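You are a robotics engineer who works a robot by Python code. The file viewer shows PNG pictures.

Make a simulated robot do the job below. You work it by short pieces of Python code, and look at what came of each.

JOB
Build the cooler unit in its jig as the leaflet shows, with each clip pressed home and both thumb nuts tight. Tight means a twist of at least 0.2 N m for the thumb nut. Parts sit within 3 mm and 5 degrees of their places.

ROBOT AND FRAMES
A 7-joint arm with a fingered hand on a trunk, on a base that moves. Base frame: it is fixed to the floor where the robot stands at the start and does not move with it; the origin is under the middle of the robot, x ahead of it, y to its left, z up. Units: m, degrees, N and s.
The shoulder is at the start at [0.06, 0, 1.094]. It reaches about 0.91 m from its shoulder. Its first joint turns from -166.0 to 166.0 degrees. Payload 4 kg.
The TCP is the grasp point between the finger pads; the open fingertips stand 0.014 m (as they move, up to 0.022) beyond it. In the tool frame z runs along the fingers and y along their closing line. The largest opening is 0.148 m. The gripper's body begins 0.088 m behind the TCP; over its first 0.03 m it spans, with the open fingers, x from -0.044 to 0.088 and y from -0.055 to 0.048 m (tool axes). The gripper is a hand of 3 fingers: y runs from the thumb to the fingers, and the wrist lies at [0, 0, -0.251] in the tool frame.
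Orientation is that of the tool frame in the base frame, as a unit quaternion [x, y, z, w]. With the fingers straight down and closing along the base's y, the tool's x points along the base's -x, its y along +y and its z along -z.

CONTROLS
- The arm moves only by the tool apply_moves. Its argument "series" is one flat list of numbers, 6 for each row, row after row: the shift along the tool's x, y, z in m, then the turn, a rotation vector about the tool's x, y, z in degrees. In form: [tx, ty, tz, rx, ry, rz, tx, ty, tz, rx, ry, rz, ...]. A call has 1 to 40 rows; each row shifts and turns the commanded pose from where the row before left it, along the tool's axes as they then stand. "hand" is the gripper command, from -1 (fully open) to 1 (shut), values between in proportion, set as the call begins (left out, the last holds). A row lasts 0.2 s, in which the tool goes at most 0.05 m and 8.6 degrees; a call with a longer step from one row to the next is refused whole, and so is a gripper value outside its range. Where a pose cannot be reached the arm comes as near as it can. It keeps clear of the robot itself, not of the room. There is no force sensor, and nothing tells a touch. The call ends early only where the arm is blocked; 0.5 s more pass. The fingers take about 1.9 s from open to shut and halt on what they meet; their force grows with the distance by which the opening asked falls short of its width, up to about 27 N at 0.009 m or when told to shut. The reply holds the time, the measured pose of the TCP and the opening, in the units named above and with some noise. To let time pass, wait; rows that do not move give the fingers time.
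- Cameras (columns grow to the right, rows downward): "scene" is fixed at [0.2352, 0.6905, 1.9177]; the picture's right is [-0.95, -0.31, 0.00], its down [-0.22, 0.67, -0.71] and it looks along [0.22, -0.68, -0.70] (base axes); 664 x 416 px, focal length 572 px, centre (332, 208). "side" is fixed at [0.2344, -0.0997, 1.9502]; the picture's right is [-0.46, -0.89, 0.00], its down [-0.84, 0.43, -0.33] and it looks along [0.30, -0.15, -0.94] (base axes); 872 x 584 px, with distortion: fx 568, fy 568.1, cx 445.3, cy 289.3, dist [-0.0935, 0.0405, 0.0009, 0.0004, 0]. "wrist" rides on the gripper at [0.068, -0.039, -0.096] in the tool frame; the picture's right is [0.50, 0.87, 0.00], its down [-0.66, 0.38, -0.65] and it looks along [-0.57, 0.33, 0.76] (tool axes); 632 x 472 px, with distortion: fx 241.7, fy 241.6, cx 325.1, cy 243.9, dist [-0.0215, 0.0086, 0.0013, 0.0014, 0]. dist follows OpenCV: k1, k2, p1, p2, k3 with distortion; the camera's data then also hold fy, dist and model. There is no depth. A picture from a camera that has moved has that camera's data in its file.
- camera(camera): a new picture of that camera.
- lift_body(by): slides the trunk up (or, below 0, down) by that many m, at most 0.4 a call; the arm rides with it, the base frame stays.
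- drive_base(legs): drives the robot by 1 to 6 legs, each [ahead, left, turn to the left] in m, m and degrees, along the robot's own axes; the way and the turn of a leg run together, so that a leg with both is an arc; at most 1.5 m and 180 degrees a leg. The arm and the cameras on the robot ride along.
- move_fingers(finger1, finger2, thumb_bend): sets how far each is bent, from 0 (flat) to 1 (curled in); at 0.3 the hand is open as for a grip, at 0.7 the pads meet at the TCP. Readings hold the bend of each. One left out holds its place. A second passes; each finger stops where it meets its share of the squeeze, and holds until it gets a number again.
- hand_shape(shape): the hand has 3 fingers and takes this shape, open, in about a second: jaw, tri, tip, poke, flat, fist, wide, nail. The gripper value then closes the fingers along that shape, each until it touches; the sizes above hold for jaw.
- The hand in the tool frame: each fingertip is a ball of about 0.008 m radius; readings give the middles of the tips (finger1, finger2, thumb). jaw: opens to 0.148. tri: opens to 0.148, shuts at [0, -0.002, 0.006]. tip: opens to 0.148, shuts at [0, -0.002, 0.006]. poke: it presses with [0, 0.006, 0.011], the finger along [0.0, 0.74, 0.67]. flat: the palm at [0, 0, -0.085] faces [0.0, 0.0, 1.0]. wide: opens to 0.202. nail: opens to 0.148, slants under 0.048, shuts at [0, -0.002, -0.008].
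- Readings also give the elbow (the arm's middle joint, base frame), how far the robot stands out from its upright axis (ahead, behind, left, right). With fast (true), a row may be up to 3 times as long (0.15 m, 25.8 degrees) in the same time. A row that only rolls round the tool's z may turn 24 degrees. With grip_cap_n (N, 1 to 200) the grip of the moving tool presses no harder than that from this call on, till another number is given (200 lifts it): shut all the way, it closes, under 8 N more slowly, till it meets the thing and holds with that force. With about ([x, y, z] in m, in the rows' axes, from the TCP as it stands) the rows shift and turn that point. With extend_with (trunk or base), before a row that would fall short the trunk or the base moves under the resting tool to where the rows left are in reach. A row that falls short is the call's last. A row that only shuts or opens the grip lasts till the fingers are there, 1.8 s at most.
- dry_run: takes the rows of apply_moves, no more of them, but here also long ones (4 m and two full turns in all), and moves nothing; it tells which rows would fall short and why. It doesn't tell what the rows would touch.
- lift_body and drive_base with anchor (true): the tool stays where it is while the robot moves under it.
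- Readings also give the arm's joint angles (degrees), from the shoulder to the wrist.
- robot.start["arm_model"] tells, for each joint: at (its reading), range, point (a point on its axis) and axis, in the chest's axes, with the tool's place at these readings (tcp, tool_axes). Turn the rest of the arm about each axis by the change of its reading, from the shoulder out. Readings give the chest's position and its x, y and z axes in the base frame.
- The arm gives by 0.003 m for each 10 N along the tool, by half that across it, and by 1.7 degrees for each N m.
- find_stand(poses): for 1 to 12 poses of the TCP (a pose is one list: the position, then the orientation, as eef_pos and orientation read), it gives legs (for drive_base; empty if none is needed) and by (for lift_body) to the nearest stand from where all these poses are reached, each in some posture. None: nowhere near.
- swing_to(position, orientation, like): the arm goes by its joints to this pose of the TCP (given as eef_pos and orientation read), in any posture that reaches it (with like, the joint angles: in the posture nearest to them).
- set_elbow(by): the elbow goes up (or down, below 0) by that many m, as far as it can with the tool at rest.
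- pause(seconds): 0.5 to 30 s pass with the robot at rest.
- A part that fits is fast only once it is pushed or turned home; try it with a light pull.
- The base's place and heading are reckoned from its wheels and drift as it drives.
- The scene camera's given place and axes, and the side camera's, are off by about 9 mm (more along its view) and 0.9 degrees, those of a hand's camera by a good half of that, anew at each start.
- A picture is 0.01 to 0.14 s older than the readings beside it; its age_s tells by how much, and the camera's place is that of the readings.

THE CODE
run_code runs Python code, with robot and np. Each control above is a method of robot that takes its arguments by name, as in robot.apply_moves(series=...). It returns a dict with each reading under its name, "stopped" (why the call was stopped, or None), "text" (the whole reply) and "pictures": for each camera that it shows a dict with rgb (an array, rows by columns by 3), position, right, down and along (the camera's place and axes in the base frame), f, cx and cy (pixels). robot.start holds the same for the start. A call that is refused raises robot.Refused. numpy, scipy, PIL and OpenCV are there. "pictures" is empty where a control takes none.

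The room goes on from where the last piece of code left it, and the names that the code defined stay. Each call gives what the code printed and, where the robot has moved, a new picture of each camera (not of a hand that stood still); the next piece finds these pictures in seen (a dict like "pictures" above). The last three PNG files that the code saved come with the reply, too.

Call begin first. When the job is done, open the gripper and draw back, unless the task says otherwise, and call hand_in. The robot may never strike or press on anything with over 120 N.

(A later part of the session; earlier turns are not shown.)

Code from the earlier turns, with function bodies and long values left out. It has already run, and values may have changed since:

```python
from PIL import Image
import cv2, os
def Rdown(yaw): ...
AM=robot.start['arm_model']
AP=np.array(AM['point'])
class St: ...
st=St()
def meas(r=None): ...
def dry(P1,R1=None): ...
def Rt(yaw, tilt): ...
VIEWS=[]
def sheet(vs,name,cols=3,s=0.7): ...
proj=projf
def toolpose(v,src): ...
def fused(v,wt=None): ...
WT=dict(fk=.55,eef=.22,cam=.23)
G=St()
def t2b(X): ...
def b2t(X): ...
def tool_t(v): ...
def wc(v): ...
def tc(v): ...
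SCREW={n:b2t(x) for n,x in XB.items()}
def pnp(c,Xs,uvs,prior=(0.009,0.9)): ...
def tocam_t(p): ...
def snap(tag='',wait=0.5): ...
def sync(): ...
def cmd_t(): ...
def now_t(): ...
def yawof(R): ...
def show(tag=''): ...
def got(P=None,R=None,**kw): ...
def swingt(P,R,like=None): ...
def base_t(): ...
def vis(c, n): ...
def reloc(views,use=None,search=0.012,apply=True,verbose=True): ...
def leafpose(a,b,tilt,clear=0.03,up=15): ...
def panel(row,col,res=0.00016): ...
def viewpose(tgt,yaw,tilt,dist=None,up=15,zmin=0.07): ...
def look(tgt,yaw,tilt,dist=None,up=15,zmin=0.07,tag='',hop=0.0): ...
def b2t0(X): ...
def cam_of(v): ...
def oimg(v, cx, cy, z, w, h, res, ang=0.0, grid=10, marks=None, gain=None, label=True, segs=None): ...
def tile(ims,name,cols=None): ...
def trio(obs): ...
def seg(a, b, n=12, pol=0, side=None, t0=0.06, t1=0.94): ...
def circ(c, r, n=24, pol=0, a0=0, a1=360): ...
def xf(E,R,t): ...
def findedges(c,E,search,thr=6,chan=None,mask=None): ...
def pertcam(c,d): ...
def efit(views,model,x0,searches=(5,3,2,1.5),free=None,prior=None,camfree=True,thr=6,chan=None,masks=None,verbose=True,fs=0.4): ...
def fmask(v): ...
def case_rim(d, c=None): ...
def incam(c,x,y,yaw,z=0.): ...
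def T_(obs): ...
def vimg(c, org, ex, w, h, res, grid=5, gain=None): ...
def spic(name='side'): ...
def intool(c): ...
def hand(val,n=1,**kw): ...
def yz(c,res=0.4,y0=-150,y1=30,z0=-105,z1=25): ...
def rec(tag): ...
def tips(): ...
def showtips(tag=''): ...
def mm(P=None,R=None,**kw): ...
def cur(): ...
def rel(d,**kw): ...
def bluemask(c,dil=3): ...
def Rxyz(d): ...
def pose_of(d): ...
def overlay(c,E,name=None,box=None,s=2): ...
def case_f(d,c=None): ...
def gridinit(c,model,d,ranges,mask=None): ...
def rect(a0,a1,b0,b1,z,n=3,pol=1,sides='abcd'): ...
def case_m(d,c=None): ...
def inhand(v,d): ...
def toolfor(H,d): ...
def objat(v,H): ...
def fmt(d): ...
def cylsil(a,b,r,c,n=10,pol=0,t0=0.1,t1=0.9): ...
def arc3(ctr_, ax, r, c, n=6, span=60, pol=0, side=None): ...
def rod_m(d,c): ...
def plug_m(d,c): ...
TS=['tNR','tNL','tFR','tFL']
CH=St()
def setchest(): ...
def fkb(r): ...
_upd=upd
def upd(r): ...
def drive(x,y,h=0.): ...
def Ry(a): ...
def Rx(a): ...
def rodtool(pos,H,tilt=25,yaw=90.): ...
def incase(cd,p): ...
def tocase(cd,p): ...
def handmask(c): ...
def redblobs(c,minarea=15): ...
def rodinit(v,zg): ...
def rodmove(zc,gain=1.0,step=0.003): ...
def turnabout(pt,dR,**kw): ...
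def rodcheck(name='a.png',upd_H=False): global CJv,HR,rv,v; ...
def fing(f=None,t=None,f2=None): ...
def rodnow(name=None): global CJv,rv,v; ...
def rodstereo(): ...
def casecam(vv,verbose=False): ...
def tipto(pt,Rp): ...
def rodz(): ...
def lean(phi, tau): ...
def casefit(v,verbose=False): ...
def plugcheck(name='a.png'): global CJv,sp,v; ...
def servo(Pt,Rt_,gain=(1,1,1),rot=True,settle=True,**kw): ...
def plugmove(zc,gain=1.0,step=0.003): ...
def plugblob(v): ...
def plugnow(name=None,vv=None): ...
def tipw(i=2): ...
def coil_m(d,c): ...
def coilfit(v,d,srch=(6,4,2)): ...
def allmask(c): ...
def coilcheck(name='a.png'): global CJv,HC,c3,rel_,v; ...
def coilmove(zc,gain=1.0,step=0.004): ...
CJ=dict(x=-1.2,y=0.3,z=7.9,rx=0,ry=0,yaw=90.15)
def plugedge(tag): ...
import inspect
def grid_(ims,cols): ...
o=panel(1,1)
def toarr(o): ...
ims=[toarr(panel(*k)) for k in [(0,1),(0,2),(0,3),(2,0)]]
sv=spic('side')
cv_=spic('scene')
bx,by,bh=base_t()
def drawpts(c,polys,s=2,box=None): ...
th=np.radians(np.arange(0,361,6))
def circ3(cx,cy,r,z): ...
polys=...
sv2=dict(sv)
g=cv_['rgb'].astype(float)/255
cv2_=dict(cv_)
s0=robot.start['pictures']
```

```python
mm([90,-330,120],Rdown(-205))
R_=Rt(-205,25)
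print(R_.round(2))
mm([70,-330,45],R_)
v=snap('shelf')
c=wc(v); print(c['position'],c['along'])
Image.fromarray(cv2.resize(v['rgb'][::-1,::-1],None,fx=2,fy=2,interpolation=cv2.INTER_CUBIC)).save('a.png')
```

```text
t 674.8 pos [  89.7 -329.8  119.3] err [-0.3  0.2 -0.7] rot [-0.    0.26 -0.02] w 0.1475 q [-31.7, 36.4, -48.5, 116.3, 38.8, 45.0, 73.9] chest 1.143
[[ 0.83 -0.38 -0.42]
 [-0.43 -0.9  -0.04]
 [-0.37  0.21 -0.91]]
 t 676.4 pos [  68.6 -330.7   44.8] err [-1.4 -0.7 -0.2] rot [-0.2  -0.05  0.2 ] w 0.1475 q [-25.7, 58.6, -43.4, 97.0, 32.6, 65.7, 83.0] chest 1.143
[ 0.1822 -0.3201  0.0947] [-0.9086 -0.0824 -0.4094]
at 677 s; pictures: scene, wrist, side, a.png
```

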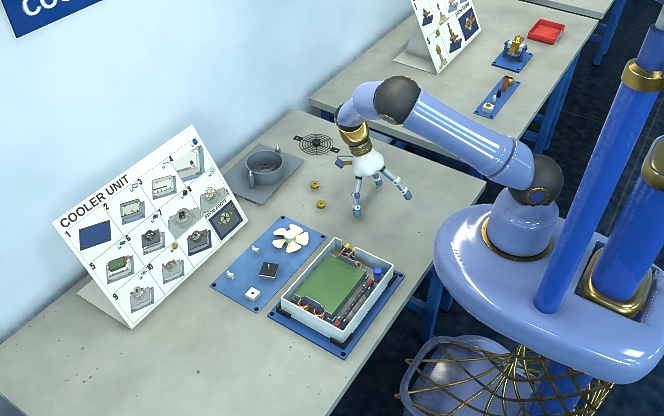

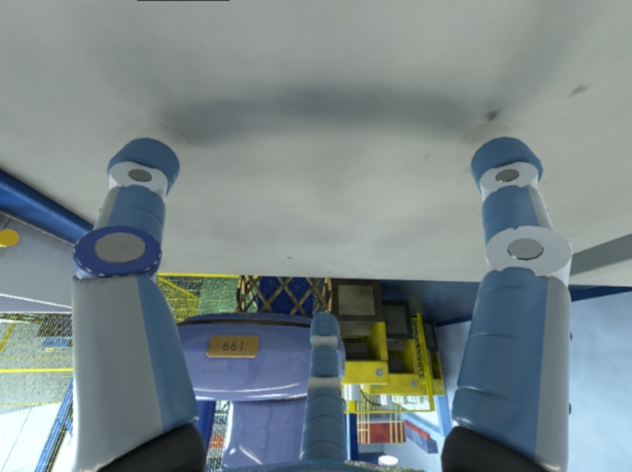

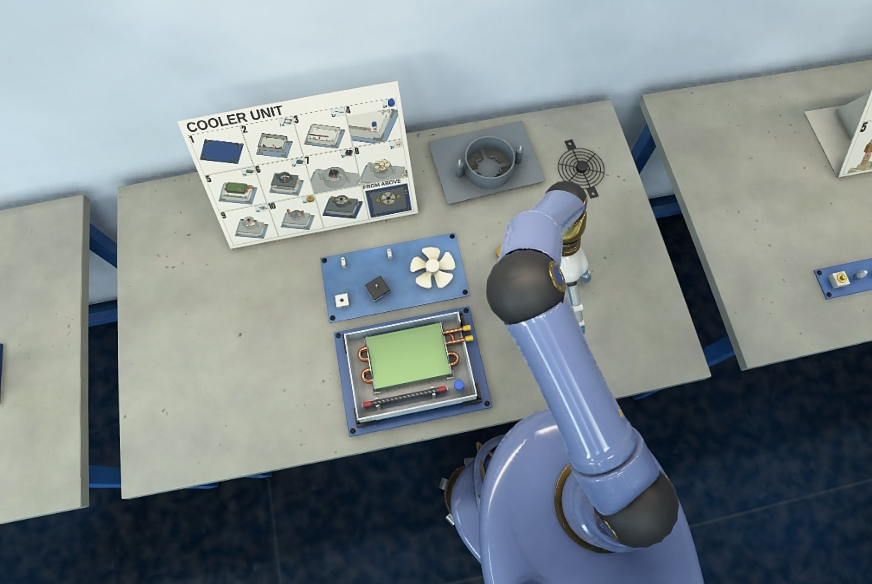

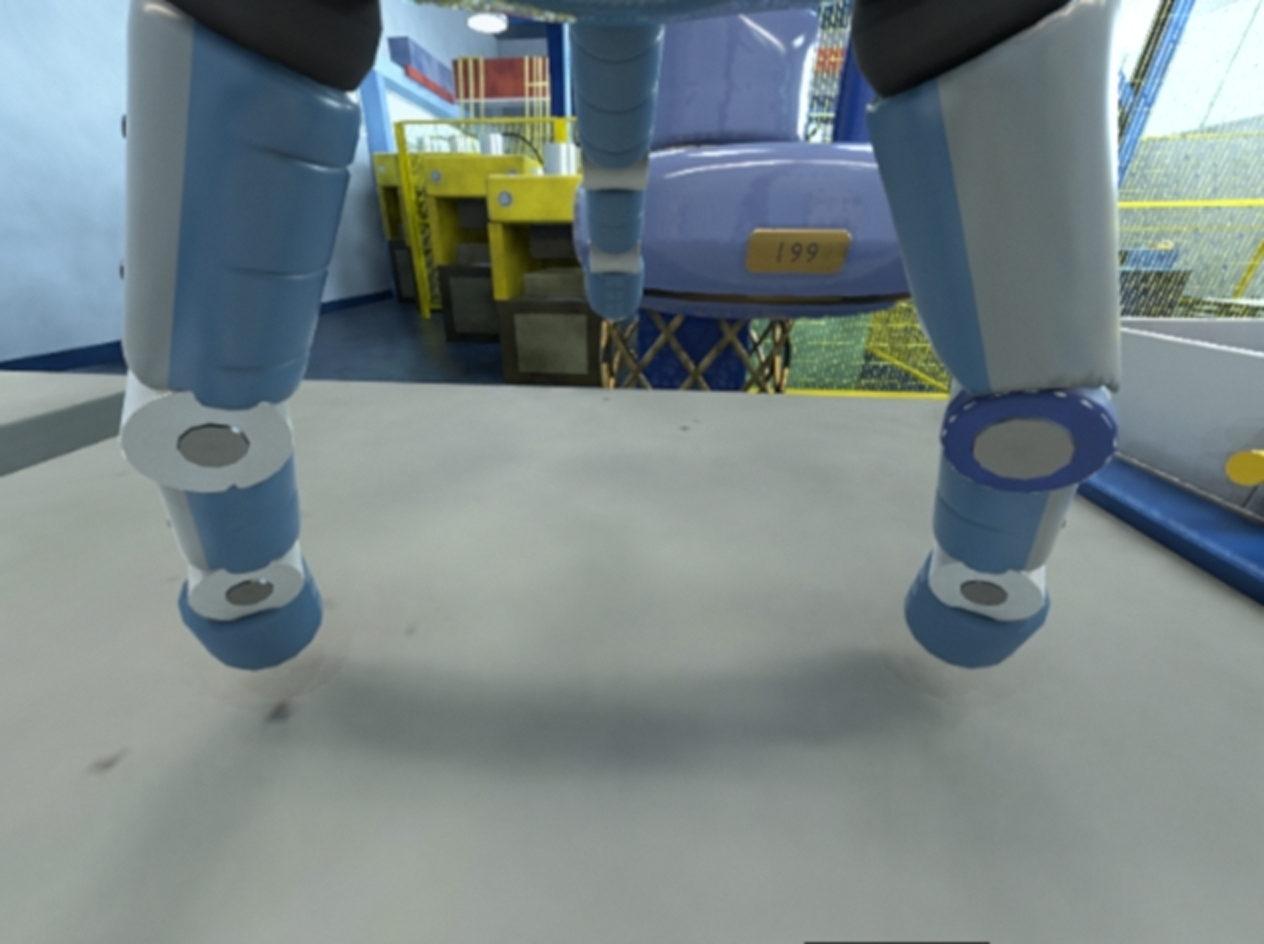

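```python
mm([90,-330,130],Rdown(-205))
mm([150,-300,170],Rdown(-90))
vv_=VIEWS[-1]; c=wc(vv_)
bx,by,bh=base_t()
cs=spic('scene')
polys=[]
for z_,col in [(0.0,(255,0,0)),(-0.06,(255,255,0)),(-0.15,(0,255,0))]:
    polys.append((circ3(bx,by,0.11,z_),col))
Image.fromarray(np.hstack([drawpts(c,polys,4,(200,240,380,360))[::-1,::-1][:480,:720],cv2.resize(drawpts(cs,polys,3,(400,256,664,416)),(792,480))])).save('a.png')
# reach
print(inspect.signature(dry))
print(AM.keys() if hasattr(AM,'keys') else AM)
print(np.round(AP,3))
```

```text
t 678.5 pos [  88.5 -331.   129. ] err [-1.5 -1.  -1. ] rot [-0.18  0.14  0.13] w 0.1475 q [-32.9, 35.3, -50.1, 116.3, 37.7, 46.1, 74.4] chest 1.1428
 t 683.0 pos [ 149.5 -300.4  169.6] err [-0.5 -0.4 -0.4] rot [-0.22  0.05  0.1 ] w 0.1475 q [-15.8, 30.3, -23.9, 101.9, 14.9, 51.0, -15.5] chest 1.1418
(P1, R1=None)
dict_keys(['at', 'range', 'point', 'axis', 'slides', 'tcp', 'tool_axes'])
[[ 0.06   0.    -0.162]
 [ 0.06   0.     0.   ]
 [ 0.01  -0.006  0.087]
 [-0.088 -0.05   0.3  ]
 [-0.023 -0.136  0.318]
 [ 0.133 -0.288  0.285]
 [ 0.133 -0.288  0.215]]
at 683 s; pictures: scene, wrist, side, a.png
```

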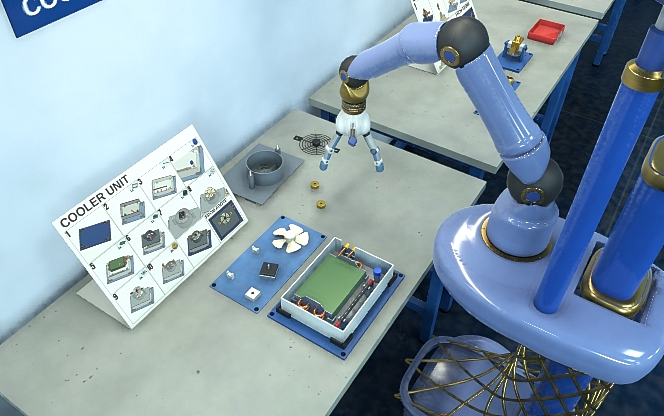

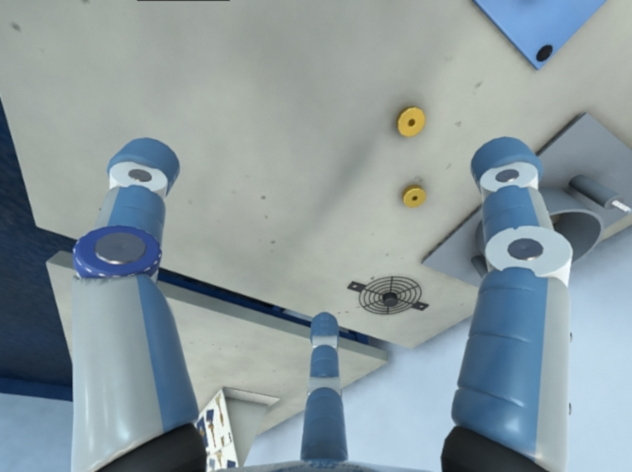

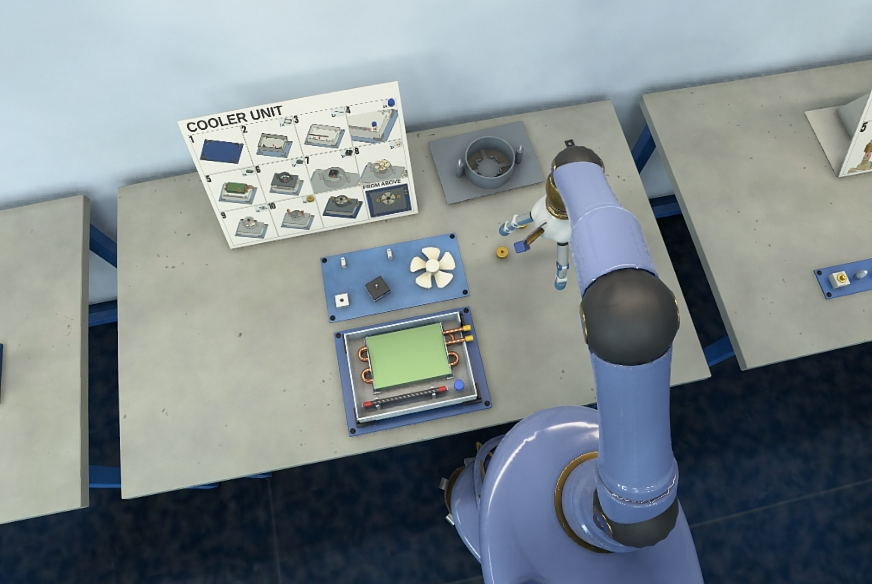

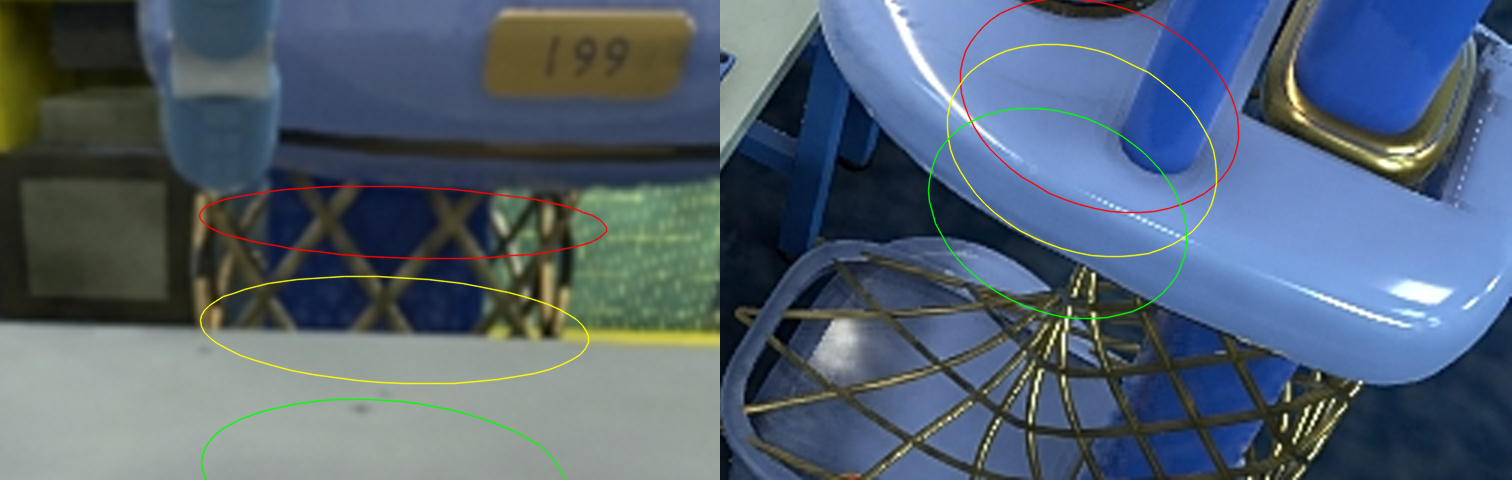

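```python
drive(-0.32,-0.268,0.0); show()
drive(-0.272,-0.268,0.0); show()
print(base_t())
```

```text
TRUNK MOVED [-0.577, 0.013]
TRUNK MOVED [-0.577, 0.013]
drive [[0.05109152014181575, 0.0023375623045639657, 0.0]] -> [-0.3219 -0.2704 -0.7729] None
 t 685.4 pos [ 202.8 -297.8  168.3] err [0. 0. 0.] rot [0. 0. 0.] w 0.1475 q [-15.9, 30.4, -23.9, 101.8, 15.0, 51.0, -15.4] chest 1.1434
 t 685.4 pos [ 202.8 -297.8  168.3] err [0. 0. 0.] rot [0. 0. 0.] w 0.1475 q [-15.9, 30.4, -23.9, 101.8, 15.0, 51.0, -15.4] chest 1.1434
TRUNK MOVED [-0.577, 0.013]
TRUNK MOVED [-0.577, 0.013]
drive [[0.04981338447968159, 0.0031084365057032085, 0.0]] -> [-0.27   -0.2634 -0.7729] None
 t 687.7 pos [ 250.7 -295.6  168.6] err [0. 0. 0.] rot [0. 0. 0.] w 0.1475 q [-15.9, 30.4, -23.9, 101.8, 15.0, 51.0, -15.4] chest 1.1424
 t 687.7 pos [ 250.7 -295.6  168.6] err [0. 0. 0.] rot [0. 0. 0.] w 0.1475 q [-15.9, 30.4, -23.9, 101.8, 15.0, 51.0, -15.4] chest 1.1424
(np.float64(-0.26996588610926603), np.float64(-0.2634392415166128), np.float64(-0.772906256093048))
at 688 s; pictures: scene, wrist, side
```

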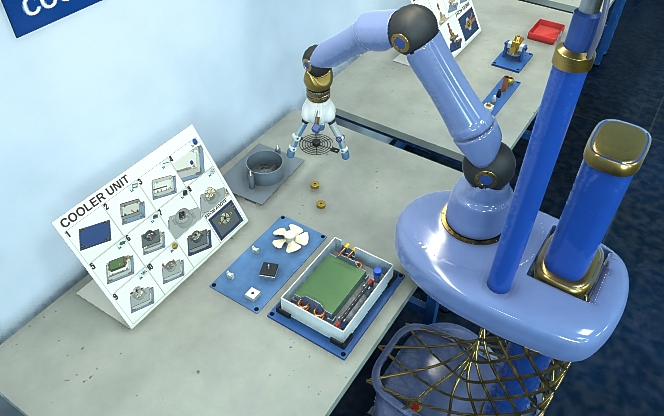

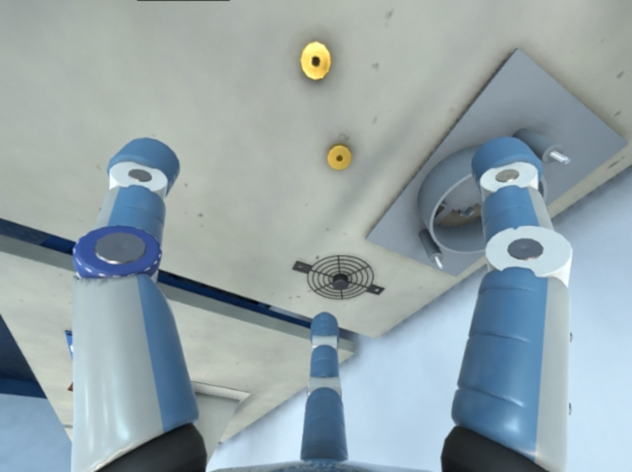

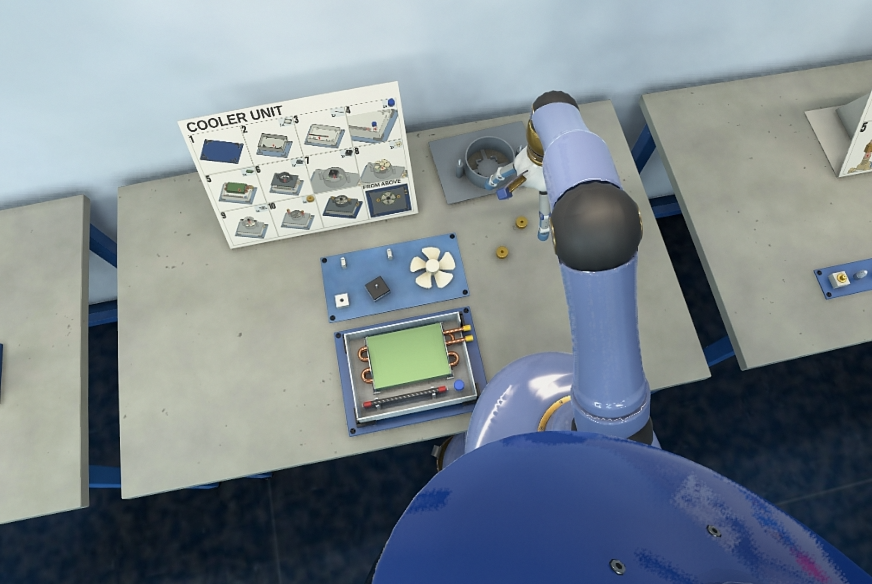

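```python
import dis
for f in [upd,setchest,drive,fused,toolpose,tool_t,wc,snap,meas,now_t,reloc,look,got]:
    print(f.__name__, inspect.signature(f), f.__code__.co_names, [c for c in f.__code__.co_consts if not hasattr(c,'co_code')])
print(CH)
```

```text
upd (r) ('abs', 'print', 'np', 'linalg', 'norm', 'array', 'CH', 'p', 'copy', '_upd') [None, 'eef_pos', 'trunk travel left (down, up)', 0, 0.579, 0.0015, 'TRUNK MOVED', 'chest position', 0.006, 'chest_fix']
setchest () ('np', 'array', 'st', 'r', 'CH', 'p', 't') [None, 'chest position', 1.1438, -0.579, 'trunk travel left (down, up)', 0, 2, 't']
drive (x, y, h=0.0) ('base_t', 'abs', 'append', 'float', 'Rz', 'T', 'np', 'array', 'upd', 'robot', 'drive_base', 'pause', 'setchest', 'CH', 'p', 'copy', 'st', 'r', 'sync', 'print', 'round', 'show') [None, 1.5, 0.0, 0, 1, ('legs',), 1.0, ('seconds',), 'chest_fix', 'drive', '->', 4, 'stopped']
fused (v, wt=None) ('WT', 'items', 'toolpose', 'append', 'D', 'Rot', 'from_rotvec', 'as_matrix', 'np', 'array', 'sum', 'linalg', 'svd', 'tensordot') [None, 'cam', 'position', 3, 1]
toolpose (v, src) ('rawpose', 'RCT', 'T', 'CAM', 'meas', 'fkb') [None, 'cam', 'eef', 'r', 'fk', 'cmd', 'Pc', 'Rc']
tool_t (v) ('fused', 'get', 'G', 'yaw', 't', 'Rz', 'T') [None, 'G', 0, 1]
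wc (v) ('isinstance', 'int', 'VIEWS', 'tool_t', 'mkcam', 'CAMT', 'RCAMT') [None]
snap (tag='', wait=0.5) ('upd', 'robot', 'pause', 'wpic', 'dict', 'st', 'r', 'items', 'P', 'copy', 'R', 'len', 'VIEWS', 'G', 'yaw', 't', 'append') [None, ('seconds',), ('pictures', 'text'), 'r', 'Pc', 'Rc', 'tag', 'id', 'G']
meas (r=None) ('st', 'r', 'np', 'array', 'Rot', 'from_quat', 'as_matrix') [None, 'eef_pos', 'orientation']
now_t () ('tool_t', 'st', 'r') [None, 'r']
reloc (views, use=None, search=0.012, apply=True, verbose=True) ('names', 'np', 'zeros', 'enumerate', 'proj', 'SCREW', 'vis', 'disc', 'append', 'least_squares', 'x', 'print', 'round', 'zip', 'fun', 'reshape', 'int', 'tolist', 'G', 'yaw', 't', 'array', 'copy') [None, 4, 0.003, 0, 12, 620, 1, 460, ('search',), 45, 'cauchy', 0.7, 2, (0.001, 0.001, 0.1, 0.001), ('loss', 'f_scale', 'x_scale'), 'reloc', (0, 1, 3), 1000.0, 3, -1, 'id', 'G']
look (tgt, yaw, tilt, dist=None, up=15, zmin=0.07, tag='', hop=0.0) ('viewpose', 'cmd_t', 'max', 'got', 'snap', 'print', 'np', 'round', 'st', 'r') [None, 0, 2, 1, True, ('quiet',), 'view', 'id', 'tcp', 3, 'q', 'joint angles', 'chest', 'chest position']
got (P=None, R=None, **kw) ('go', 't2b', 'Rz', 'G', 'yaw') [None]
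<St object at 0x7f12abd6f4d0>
at 688 s; pictures: none, as the robot has not moved
```

```python
dis.dis(upd); dis.dis(setchest); print(CH.__dict__); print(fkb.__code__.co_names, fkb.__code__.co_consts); print(WT)
zs=[]
for i in range(4):
    r=robot.pause(seconds=0.5); zs.append(r['chest position']+r['trunk travel left (down, up)']+r['eef_pos'])
print(np.array(zs))
```

```text
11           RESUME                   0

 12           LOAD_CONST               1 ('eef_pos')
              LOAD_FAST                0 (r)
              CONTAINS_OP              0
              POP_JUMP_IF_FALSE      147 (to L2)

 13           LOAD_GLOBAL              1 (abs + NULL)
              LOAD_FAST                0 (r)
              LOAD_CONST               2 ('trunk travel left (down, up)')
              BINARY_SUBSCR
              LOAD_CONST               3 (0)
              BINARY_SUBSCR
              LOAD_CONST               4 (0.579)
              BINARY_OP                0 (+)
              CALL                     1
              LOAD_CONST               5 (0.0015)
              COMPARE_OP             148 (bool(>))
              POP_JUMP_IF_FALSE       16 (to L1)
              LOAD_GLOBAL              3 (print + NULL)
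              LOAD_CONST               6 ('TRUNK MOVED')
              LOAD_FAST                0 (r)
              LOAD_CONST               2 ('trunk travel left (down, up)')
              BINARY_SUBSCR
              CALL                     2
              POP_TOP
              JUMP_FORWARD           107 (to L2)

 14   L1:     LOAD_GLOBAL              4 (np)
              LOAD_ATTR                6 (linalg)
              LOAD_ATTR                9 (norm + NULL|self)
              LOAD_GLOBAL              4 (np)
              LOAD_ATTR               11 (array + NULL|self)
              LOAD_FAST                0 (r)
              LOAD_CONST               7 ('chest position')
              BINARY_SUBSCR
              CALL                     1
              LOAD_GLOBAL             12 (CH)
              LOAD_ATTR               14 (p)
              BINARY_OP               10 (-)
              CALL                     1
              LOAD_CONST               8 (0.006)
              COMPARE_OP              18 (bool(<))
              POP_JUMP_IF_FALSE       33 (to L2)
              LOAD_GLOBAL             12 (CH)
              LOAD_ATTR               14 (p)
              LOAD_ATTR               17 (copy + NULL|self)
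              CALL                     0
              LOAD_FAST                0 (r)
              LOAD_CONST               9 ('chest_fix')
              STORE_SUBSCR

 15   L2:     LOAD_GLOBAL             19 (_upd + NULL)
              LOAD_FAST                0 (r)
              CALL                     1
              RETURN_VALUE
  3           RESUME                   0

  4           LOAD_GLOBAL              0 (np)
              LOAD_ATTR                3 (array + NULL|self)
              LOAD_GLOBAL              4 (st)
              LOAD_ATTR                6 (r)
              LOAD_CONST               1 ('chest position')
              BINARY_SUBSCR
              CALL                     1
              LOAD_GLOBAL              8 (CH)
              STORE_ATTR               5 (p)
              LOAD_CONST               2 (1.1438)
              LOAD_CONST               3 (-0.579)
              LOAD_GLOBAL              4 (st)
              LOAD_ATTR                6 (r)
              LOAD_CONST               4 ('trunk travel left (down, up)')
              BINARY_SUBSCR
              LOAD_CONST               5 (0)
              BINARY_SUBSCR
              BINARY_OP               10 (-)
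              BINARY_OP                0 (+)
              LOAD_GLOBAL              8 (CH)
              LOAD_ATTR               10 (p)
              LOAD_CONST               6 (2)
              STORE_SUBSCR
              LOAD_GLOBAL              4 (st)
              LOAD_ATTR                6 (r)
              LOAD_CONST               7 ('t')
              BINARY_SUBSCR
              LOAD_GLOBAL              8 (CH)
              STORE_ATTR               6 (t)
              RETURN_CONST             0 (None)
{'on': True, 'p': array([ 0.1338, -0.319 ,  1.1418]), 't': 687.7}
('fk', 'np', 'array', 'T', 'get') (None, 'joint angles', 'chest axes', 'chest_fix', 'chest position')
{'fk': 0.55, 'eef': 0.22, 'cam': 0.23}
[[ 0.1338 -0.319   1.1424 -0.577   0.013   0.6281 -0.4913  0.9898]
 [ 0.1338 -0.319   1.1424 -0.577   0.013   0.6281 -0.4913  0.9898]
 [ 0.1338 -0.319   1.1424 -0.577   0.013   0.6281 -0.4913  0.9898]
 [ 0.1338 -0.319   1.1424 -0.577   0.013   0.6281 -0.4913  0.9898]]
at 690 s; pictures: scene, wrist, side
```

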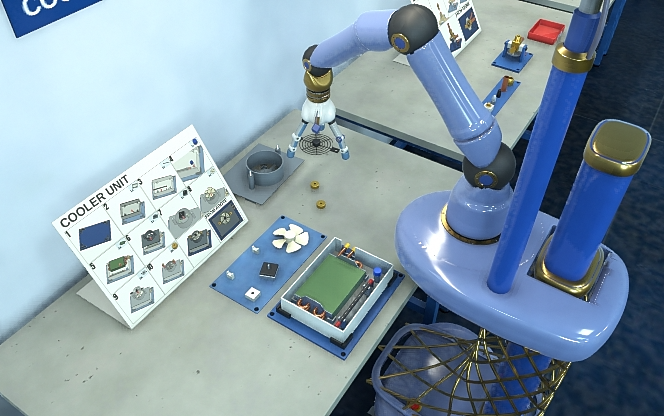

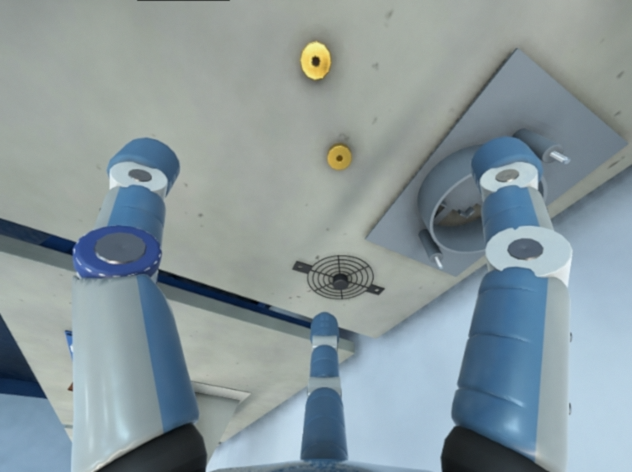

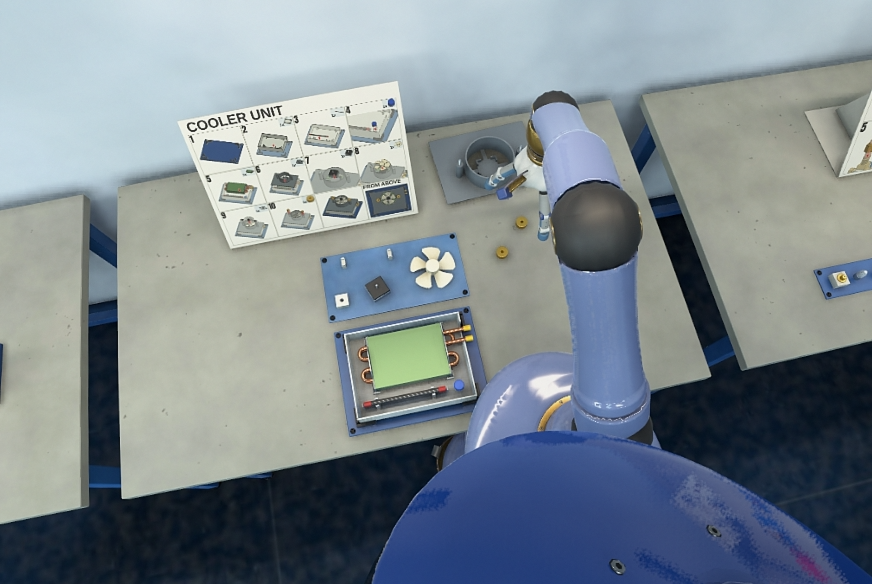

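```python
CHZ=1.1428
def upd(r):
    if 'eef_pos' in r:
        if abs(r['trunk travel left (down, up)'][0]+0.578)>0.0035:
            print('TRUNK MOVED',r['trunk travel left (down, up)'])
        elif np.linalg.norm(np.array(r['chest position'])-CH.p)<0.006:
            r['chest_fix']=CH.p.copy()
    return _upd(r)
def setchest():
    CH.p=np.array(st.r['chest position']); CH.p[2]=CHZ; CH.t=st.r['t']
setchest(); st.r['chest_fix']=CH.p.copy()
print(TS, SCREW.keys() if hasattr(SCREW,'keys') else None)
va=look([0.16,0,0],-30,0); vb=look([0.16,0,0],-100,0)
vc=look([0.08,-0.06,0],20,0)
print(G.yaw,G.t)
reloc([va,vb,vc],use=TS[:3])
print(G.yaw,G.t)
sheet([va,vb,vc],'a.png',cols=2,s=1.0)
```

```text
['tNR', 'tNL', 'tFR', 'tFL'] dict_keys(['jNR', 'jNL', 'jFL', 'jFR', 'tNR', 'tNL', 'tFL', 'tFR'])
view 182  tcp [ 0.156 -0.     0.085] q [-40.5, 36.7, -4.7, 106.2, 4.7, 37.5, -27.7] chest 1.142
view 183  tcp [0.159 0.004 0.085] q [-53.5, 39.1, -21.1, 104.8, 20.2, 40.1, 30.2] chest 1.142
view 184  tcp [ 0.077 -0.063  0.085] q [-28.0, 26.0, 9.2, 128.0, -9.3, 26.5, -66.4] chest 1.1424
-16.027093743906953 [ 0.4689 -0.1378  0.82  ]
reloc [ 0.51 -2.64  0.09] -0.3 [(182, 'tFR', 93, [-0.1, 0.3]), (183, 'tNR', 69, [-0.1, 0.0]), (183, 'tFR', 69, [0.2, -0.2]), (184, 'tNR', 91, [0.1, -0.1]), (184, 'tNL', 70, [-0.1, -0.1])]
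-16.327542899225485 [ 0.4694 -0.1405  0.8201]
at 701 s; pictures: scene, wrist, side, a.png
```

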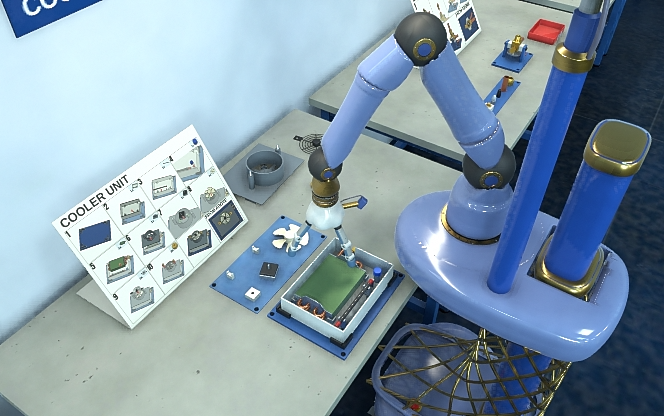

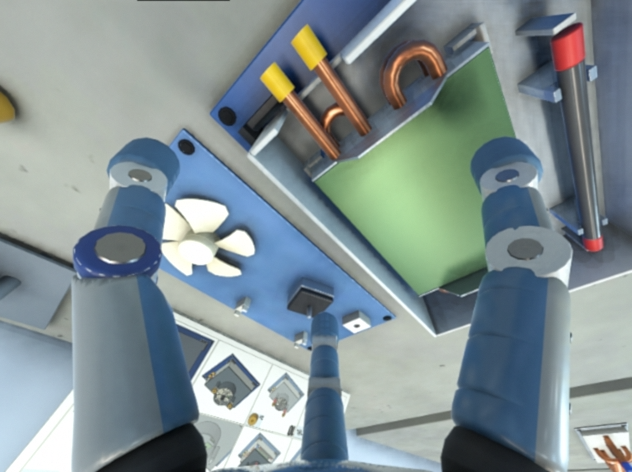

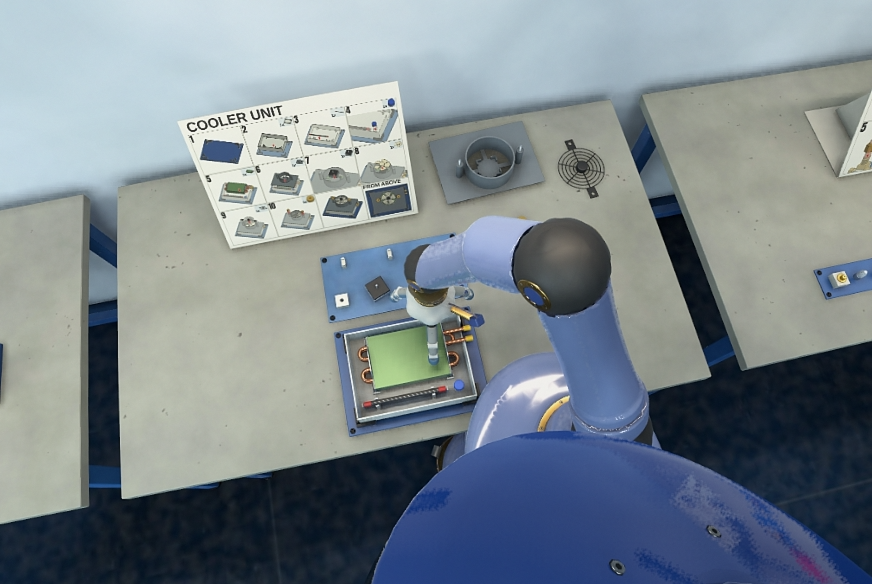

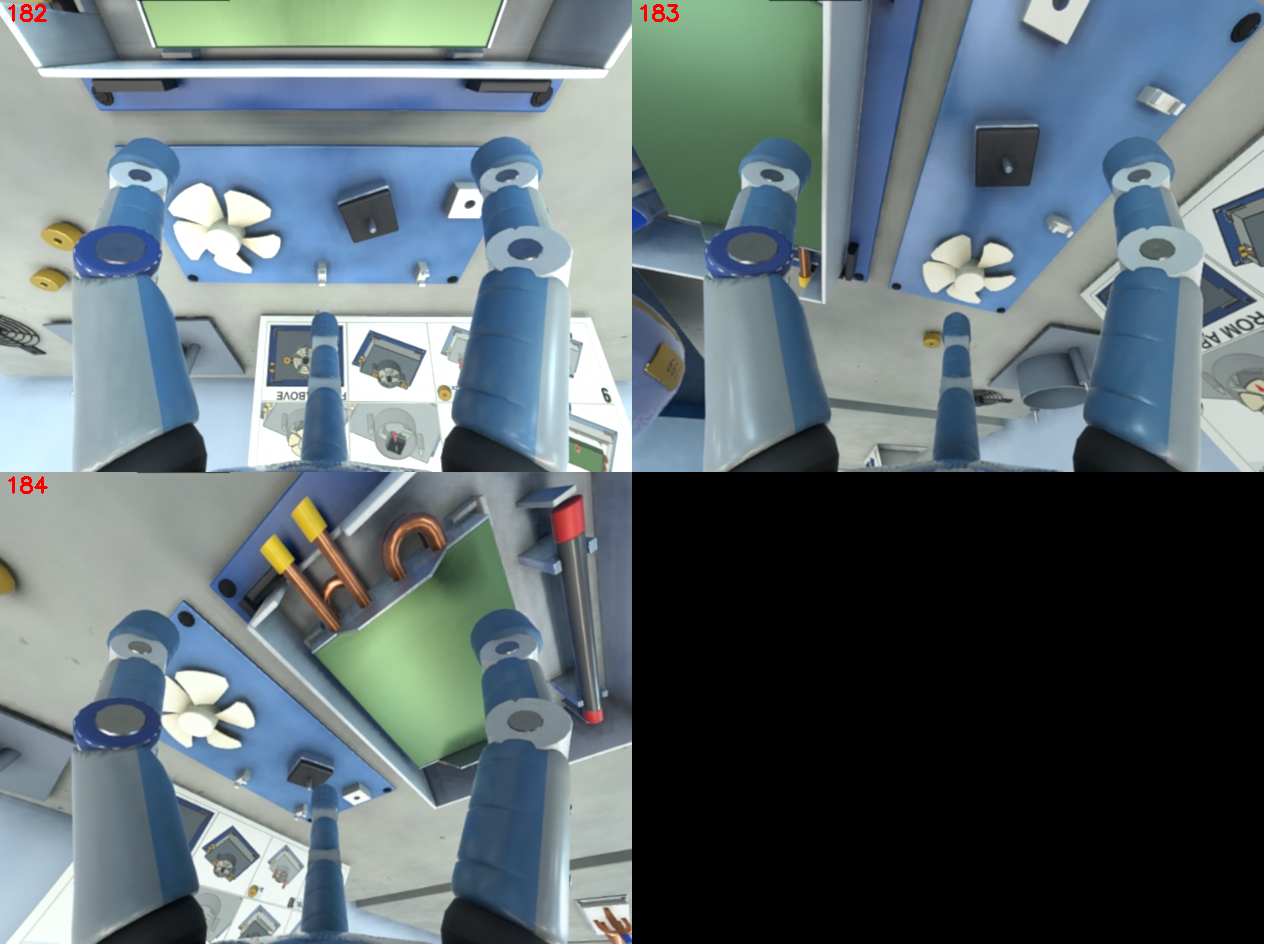

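```python
G.t[2]=0.82
rel([0,0,50])
mm([290,-256,130],Rdown(-30)); mm([290,-256,85]); l1=snap('lid near')
mm([380,-256,125],Rdown(-30)); l2=snap('lid top')
mm([400,-240,130],Rdown(-90)); l3=snap('lid top')
mm([380,-330,120],Rdown(30)); l4=snap('lid right')
sheet([l1,l2,l3,l4],'a.png',cols=2,s=1.0)
print(l1['id'])
```

```text
t 701.9 pos [ 75.4 -59.3 135.7] err [-1.2  0.9  1. ] rot [-0.12 -0.11  0.22] w 0.1475 q [-25.9, 18.4, 11.7, 127.1, -6.7, 35.0, -68.5] chest 1.1424
 t 704.0 pos [ 289.4 -255.4  129.6] err [-0.6  0.6 -0.4] rot [0.02 0.12 0.03] w 0.1475 q [-5.3, 37.8, -5.0, 93.7, 4.1, 48.8, -61.9] chest 1.1428
 t 704.9 pos [ 289.5 -254.8   83.6] err [-0.5  1.2 -1.4] rot [-0.04 -0.04  0.26] w 0.1475 q [-4.9, 42.5, -4.3, 94.7, 4.2, 42.9, -62.1] chest 1.1428
 t 706.3 pos [ 380.5 -254.6  125. ] err [ 0.5  1.4 -0. ] rot [-0.07  0.1   0.2 ] w 0.1475 q [-3.8, 52.9, -4.0, 65.4, 3.5, 61.9, -61.0] chest 1.1428
 t 709.2 pos [ 401.7 -239.5  131.2] err [1.7 0.5 1.2] rot [-0.05  0.26  0.14] w 0.1475 q [-11.0, 58.0, -17.3, 56.1, 15.7, 68.1, -5.1] chest 1.1429
 t 714.1 pos [ 380.7 -329.1  120.7] err [0.7 0.9 0.7] rot [0.01 0.11 0.31] w 0.1475 q [9.2, 54.1, 6.9, 64.1, -6.3, 62.2, -123.0] chest 1.1426
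185
at 715 s; pictures: scene, wrist, side, a.png
```

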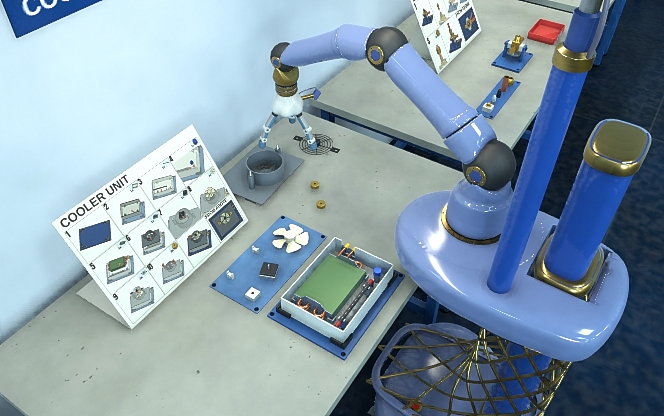

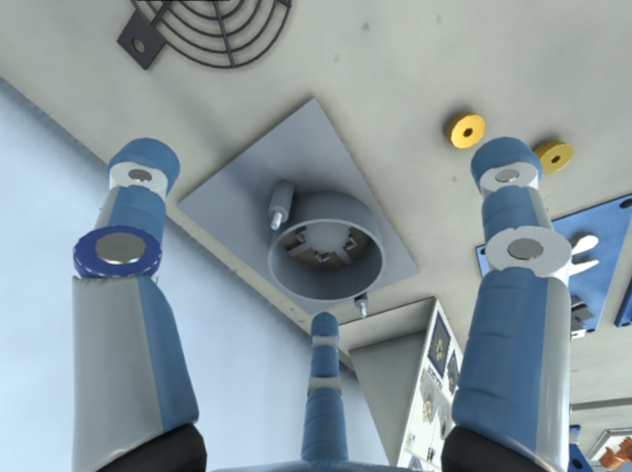

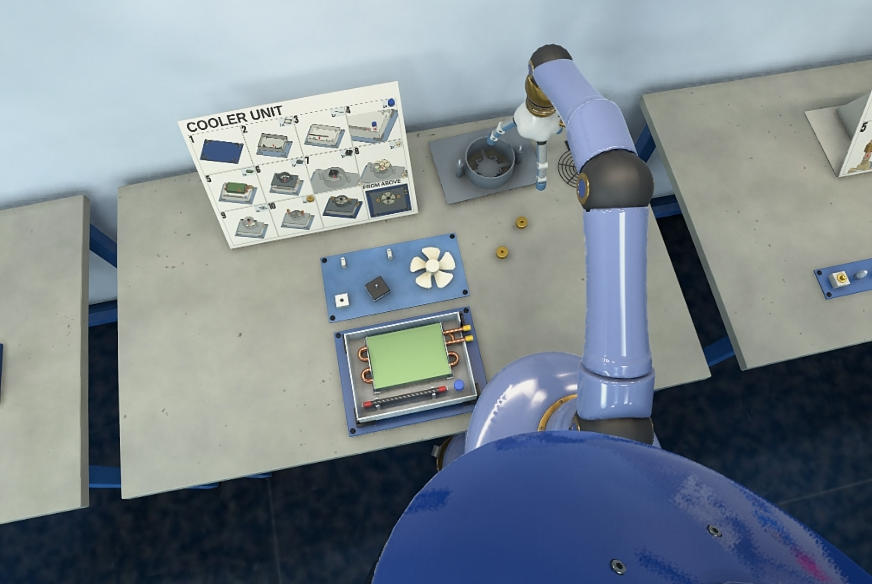

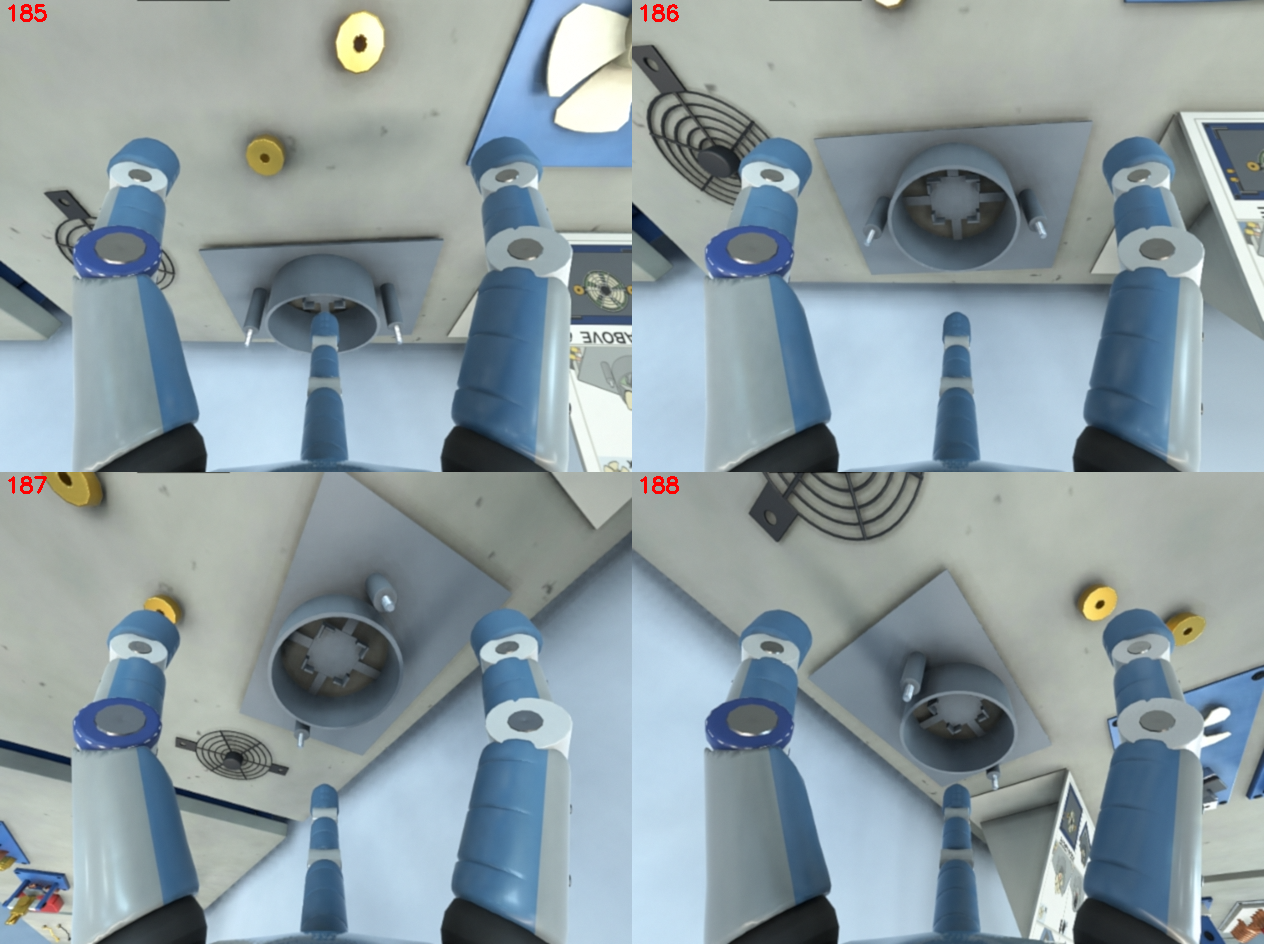

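```python
ims=[oimg(v,0.425,-0.256,0.008,0.28,0.28,0.00042,grid=20) for v in [l1,l2,l3,l4]]
tile(ims,'a.png',cols=2)
```

```text
at 715 s; pictures: a.png
```

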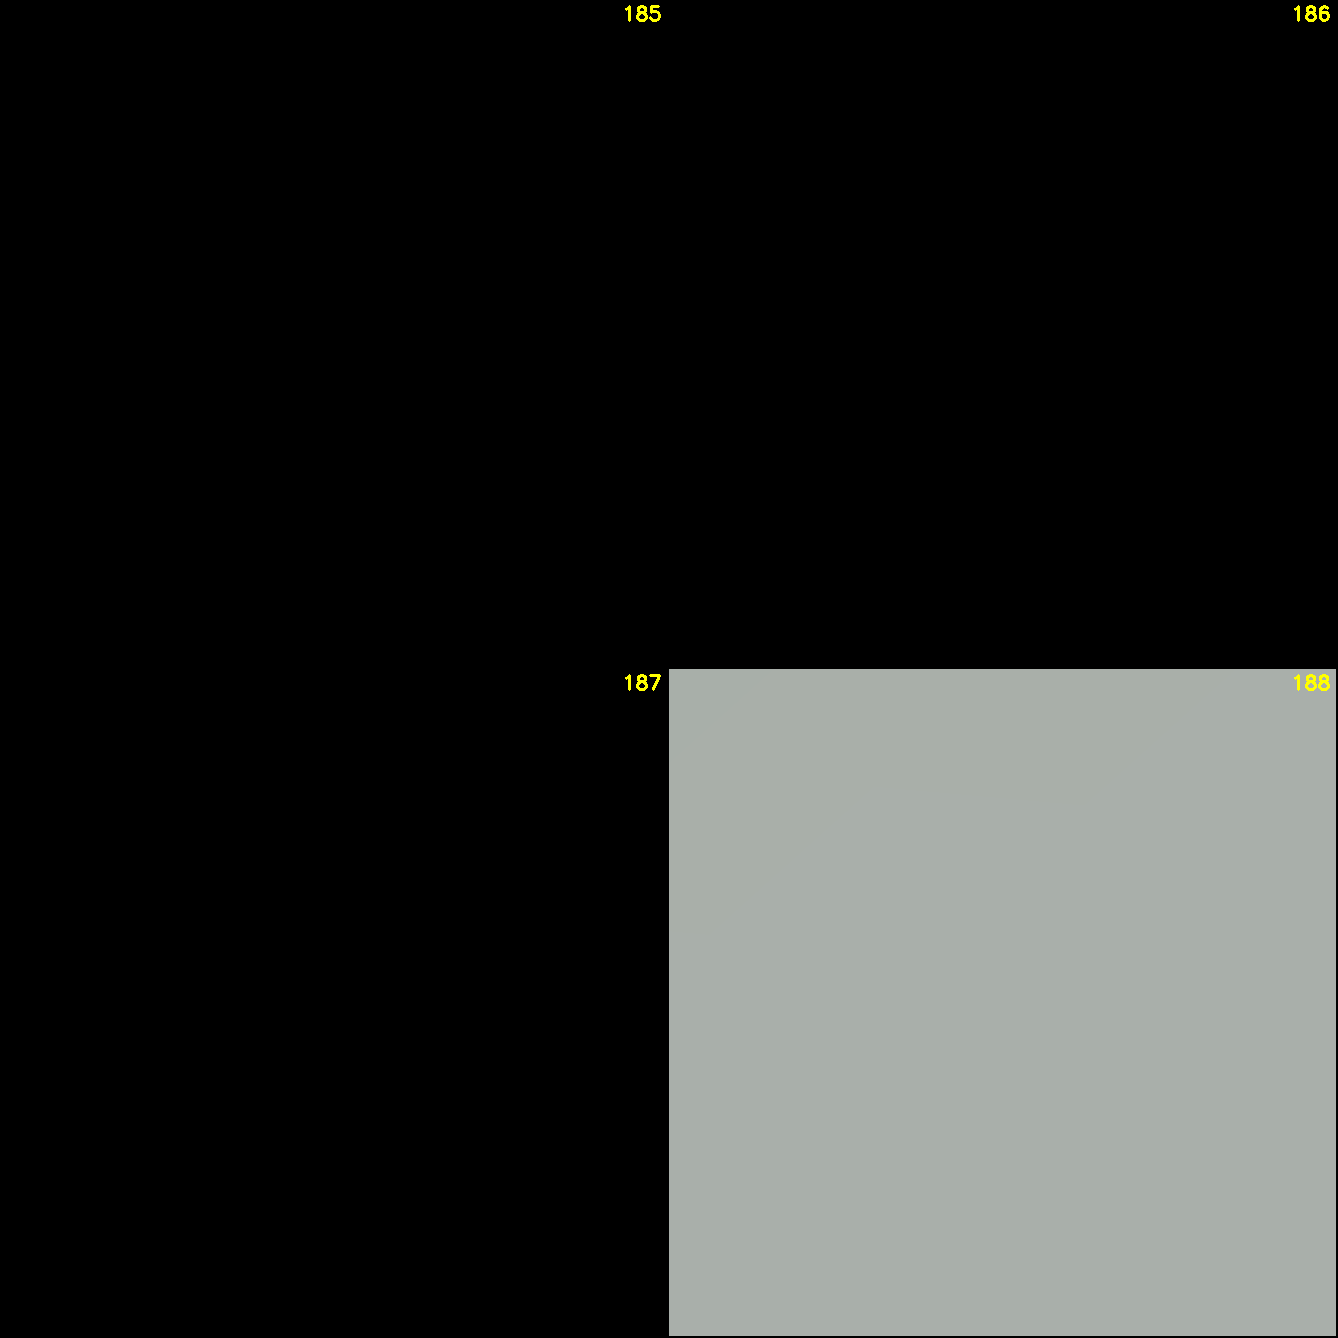

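```python
ims=[oimg(v,425,-256,8,280,280,0.42,grid=20) for v in [l1,l2,l3,l4]]
tile(ims,'a.png',cols=2)
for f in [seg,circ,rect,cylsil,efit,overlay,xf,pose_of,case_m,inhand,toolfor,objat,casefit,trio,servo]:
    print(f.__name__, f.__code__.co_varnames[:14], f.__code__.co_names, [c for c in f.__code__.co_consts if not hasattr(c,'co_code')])
print(case_m(CJ,wc(184))[:2] if True else '')
```

```text
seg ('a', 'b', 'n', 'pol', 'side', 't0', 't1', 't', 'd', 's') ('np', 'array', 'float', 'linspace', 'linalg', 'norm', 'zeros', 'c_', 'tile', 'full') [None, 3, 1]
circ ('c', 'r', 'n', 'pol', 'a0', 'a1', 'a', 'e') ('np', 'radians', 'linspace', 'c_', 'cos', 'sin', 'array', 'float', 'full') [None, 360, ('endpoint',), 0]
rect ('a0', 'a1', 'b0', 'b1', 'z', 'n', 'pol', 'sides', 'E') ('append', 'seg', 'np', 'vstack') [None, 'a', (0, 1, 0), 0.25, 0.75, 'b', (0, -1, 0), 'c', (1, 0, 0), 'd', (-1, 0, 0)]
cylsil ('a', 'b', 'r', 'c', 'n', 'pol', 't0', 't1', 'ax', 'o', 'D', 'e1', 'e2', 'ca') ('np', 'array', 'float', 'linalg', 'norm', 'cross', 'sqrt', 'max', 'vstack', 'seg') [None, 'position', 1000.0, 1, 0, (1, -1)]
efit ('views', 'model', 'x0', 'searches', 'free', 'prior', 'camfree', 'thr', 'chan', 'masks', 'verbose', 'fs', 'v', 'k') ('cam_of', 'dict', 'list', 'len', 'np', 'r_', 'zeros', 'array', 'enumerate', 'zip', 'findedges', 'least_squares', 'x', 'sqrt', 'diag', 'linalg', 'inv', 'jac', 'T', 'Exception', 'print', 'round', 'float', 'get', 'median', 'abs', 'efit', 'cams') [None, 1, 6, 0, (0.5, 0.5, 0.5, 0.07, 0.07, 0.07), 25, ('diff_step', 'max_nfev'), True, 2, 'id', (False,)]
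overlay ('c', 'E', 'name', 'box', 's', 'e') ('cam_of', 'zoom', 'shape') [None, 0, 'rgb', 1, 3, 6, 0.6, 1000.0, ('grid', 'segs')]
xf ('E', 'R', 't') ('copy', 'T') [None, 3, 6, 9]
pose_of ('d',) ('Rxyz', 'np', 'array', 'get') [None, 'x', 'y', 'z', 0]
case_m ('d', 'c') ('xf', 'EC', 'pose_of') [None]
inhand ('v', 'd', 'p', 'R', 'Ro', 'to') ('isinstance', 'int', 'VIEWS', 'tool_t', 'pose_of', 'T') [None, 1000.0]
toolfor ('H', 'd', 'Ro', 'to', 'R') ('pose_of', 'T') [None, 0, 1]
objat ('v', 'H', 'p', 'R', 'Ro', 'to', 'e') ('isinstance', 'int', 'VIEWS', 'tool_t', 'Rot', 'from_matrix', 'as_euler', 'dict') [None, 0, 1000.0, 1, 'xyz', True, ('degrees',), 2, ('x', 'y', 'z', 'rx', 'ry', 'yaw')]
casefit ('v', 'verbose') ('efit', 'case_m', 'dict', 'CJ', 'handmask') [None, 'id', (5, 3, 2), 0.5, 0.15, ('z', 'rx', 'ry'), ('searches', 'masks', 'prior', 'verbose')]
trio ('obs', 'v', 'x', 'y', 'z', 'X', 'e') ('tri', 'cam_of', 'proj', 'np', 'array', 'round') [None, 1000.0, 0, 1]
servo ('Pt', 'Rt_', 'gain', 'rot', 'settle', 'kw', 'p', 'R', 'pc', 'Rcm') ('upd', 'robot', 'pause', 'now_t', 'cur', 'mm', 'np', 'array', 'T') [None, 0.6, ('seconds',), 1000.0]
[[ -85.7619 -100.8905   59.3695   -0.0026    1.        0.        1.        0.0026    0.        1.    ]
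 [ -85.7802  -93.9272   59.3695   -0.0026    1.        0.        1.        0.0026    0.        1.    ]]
at 715 s; pictures: a.png
```

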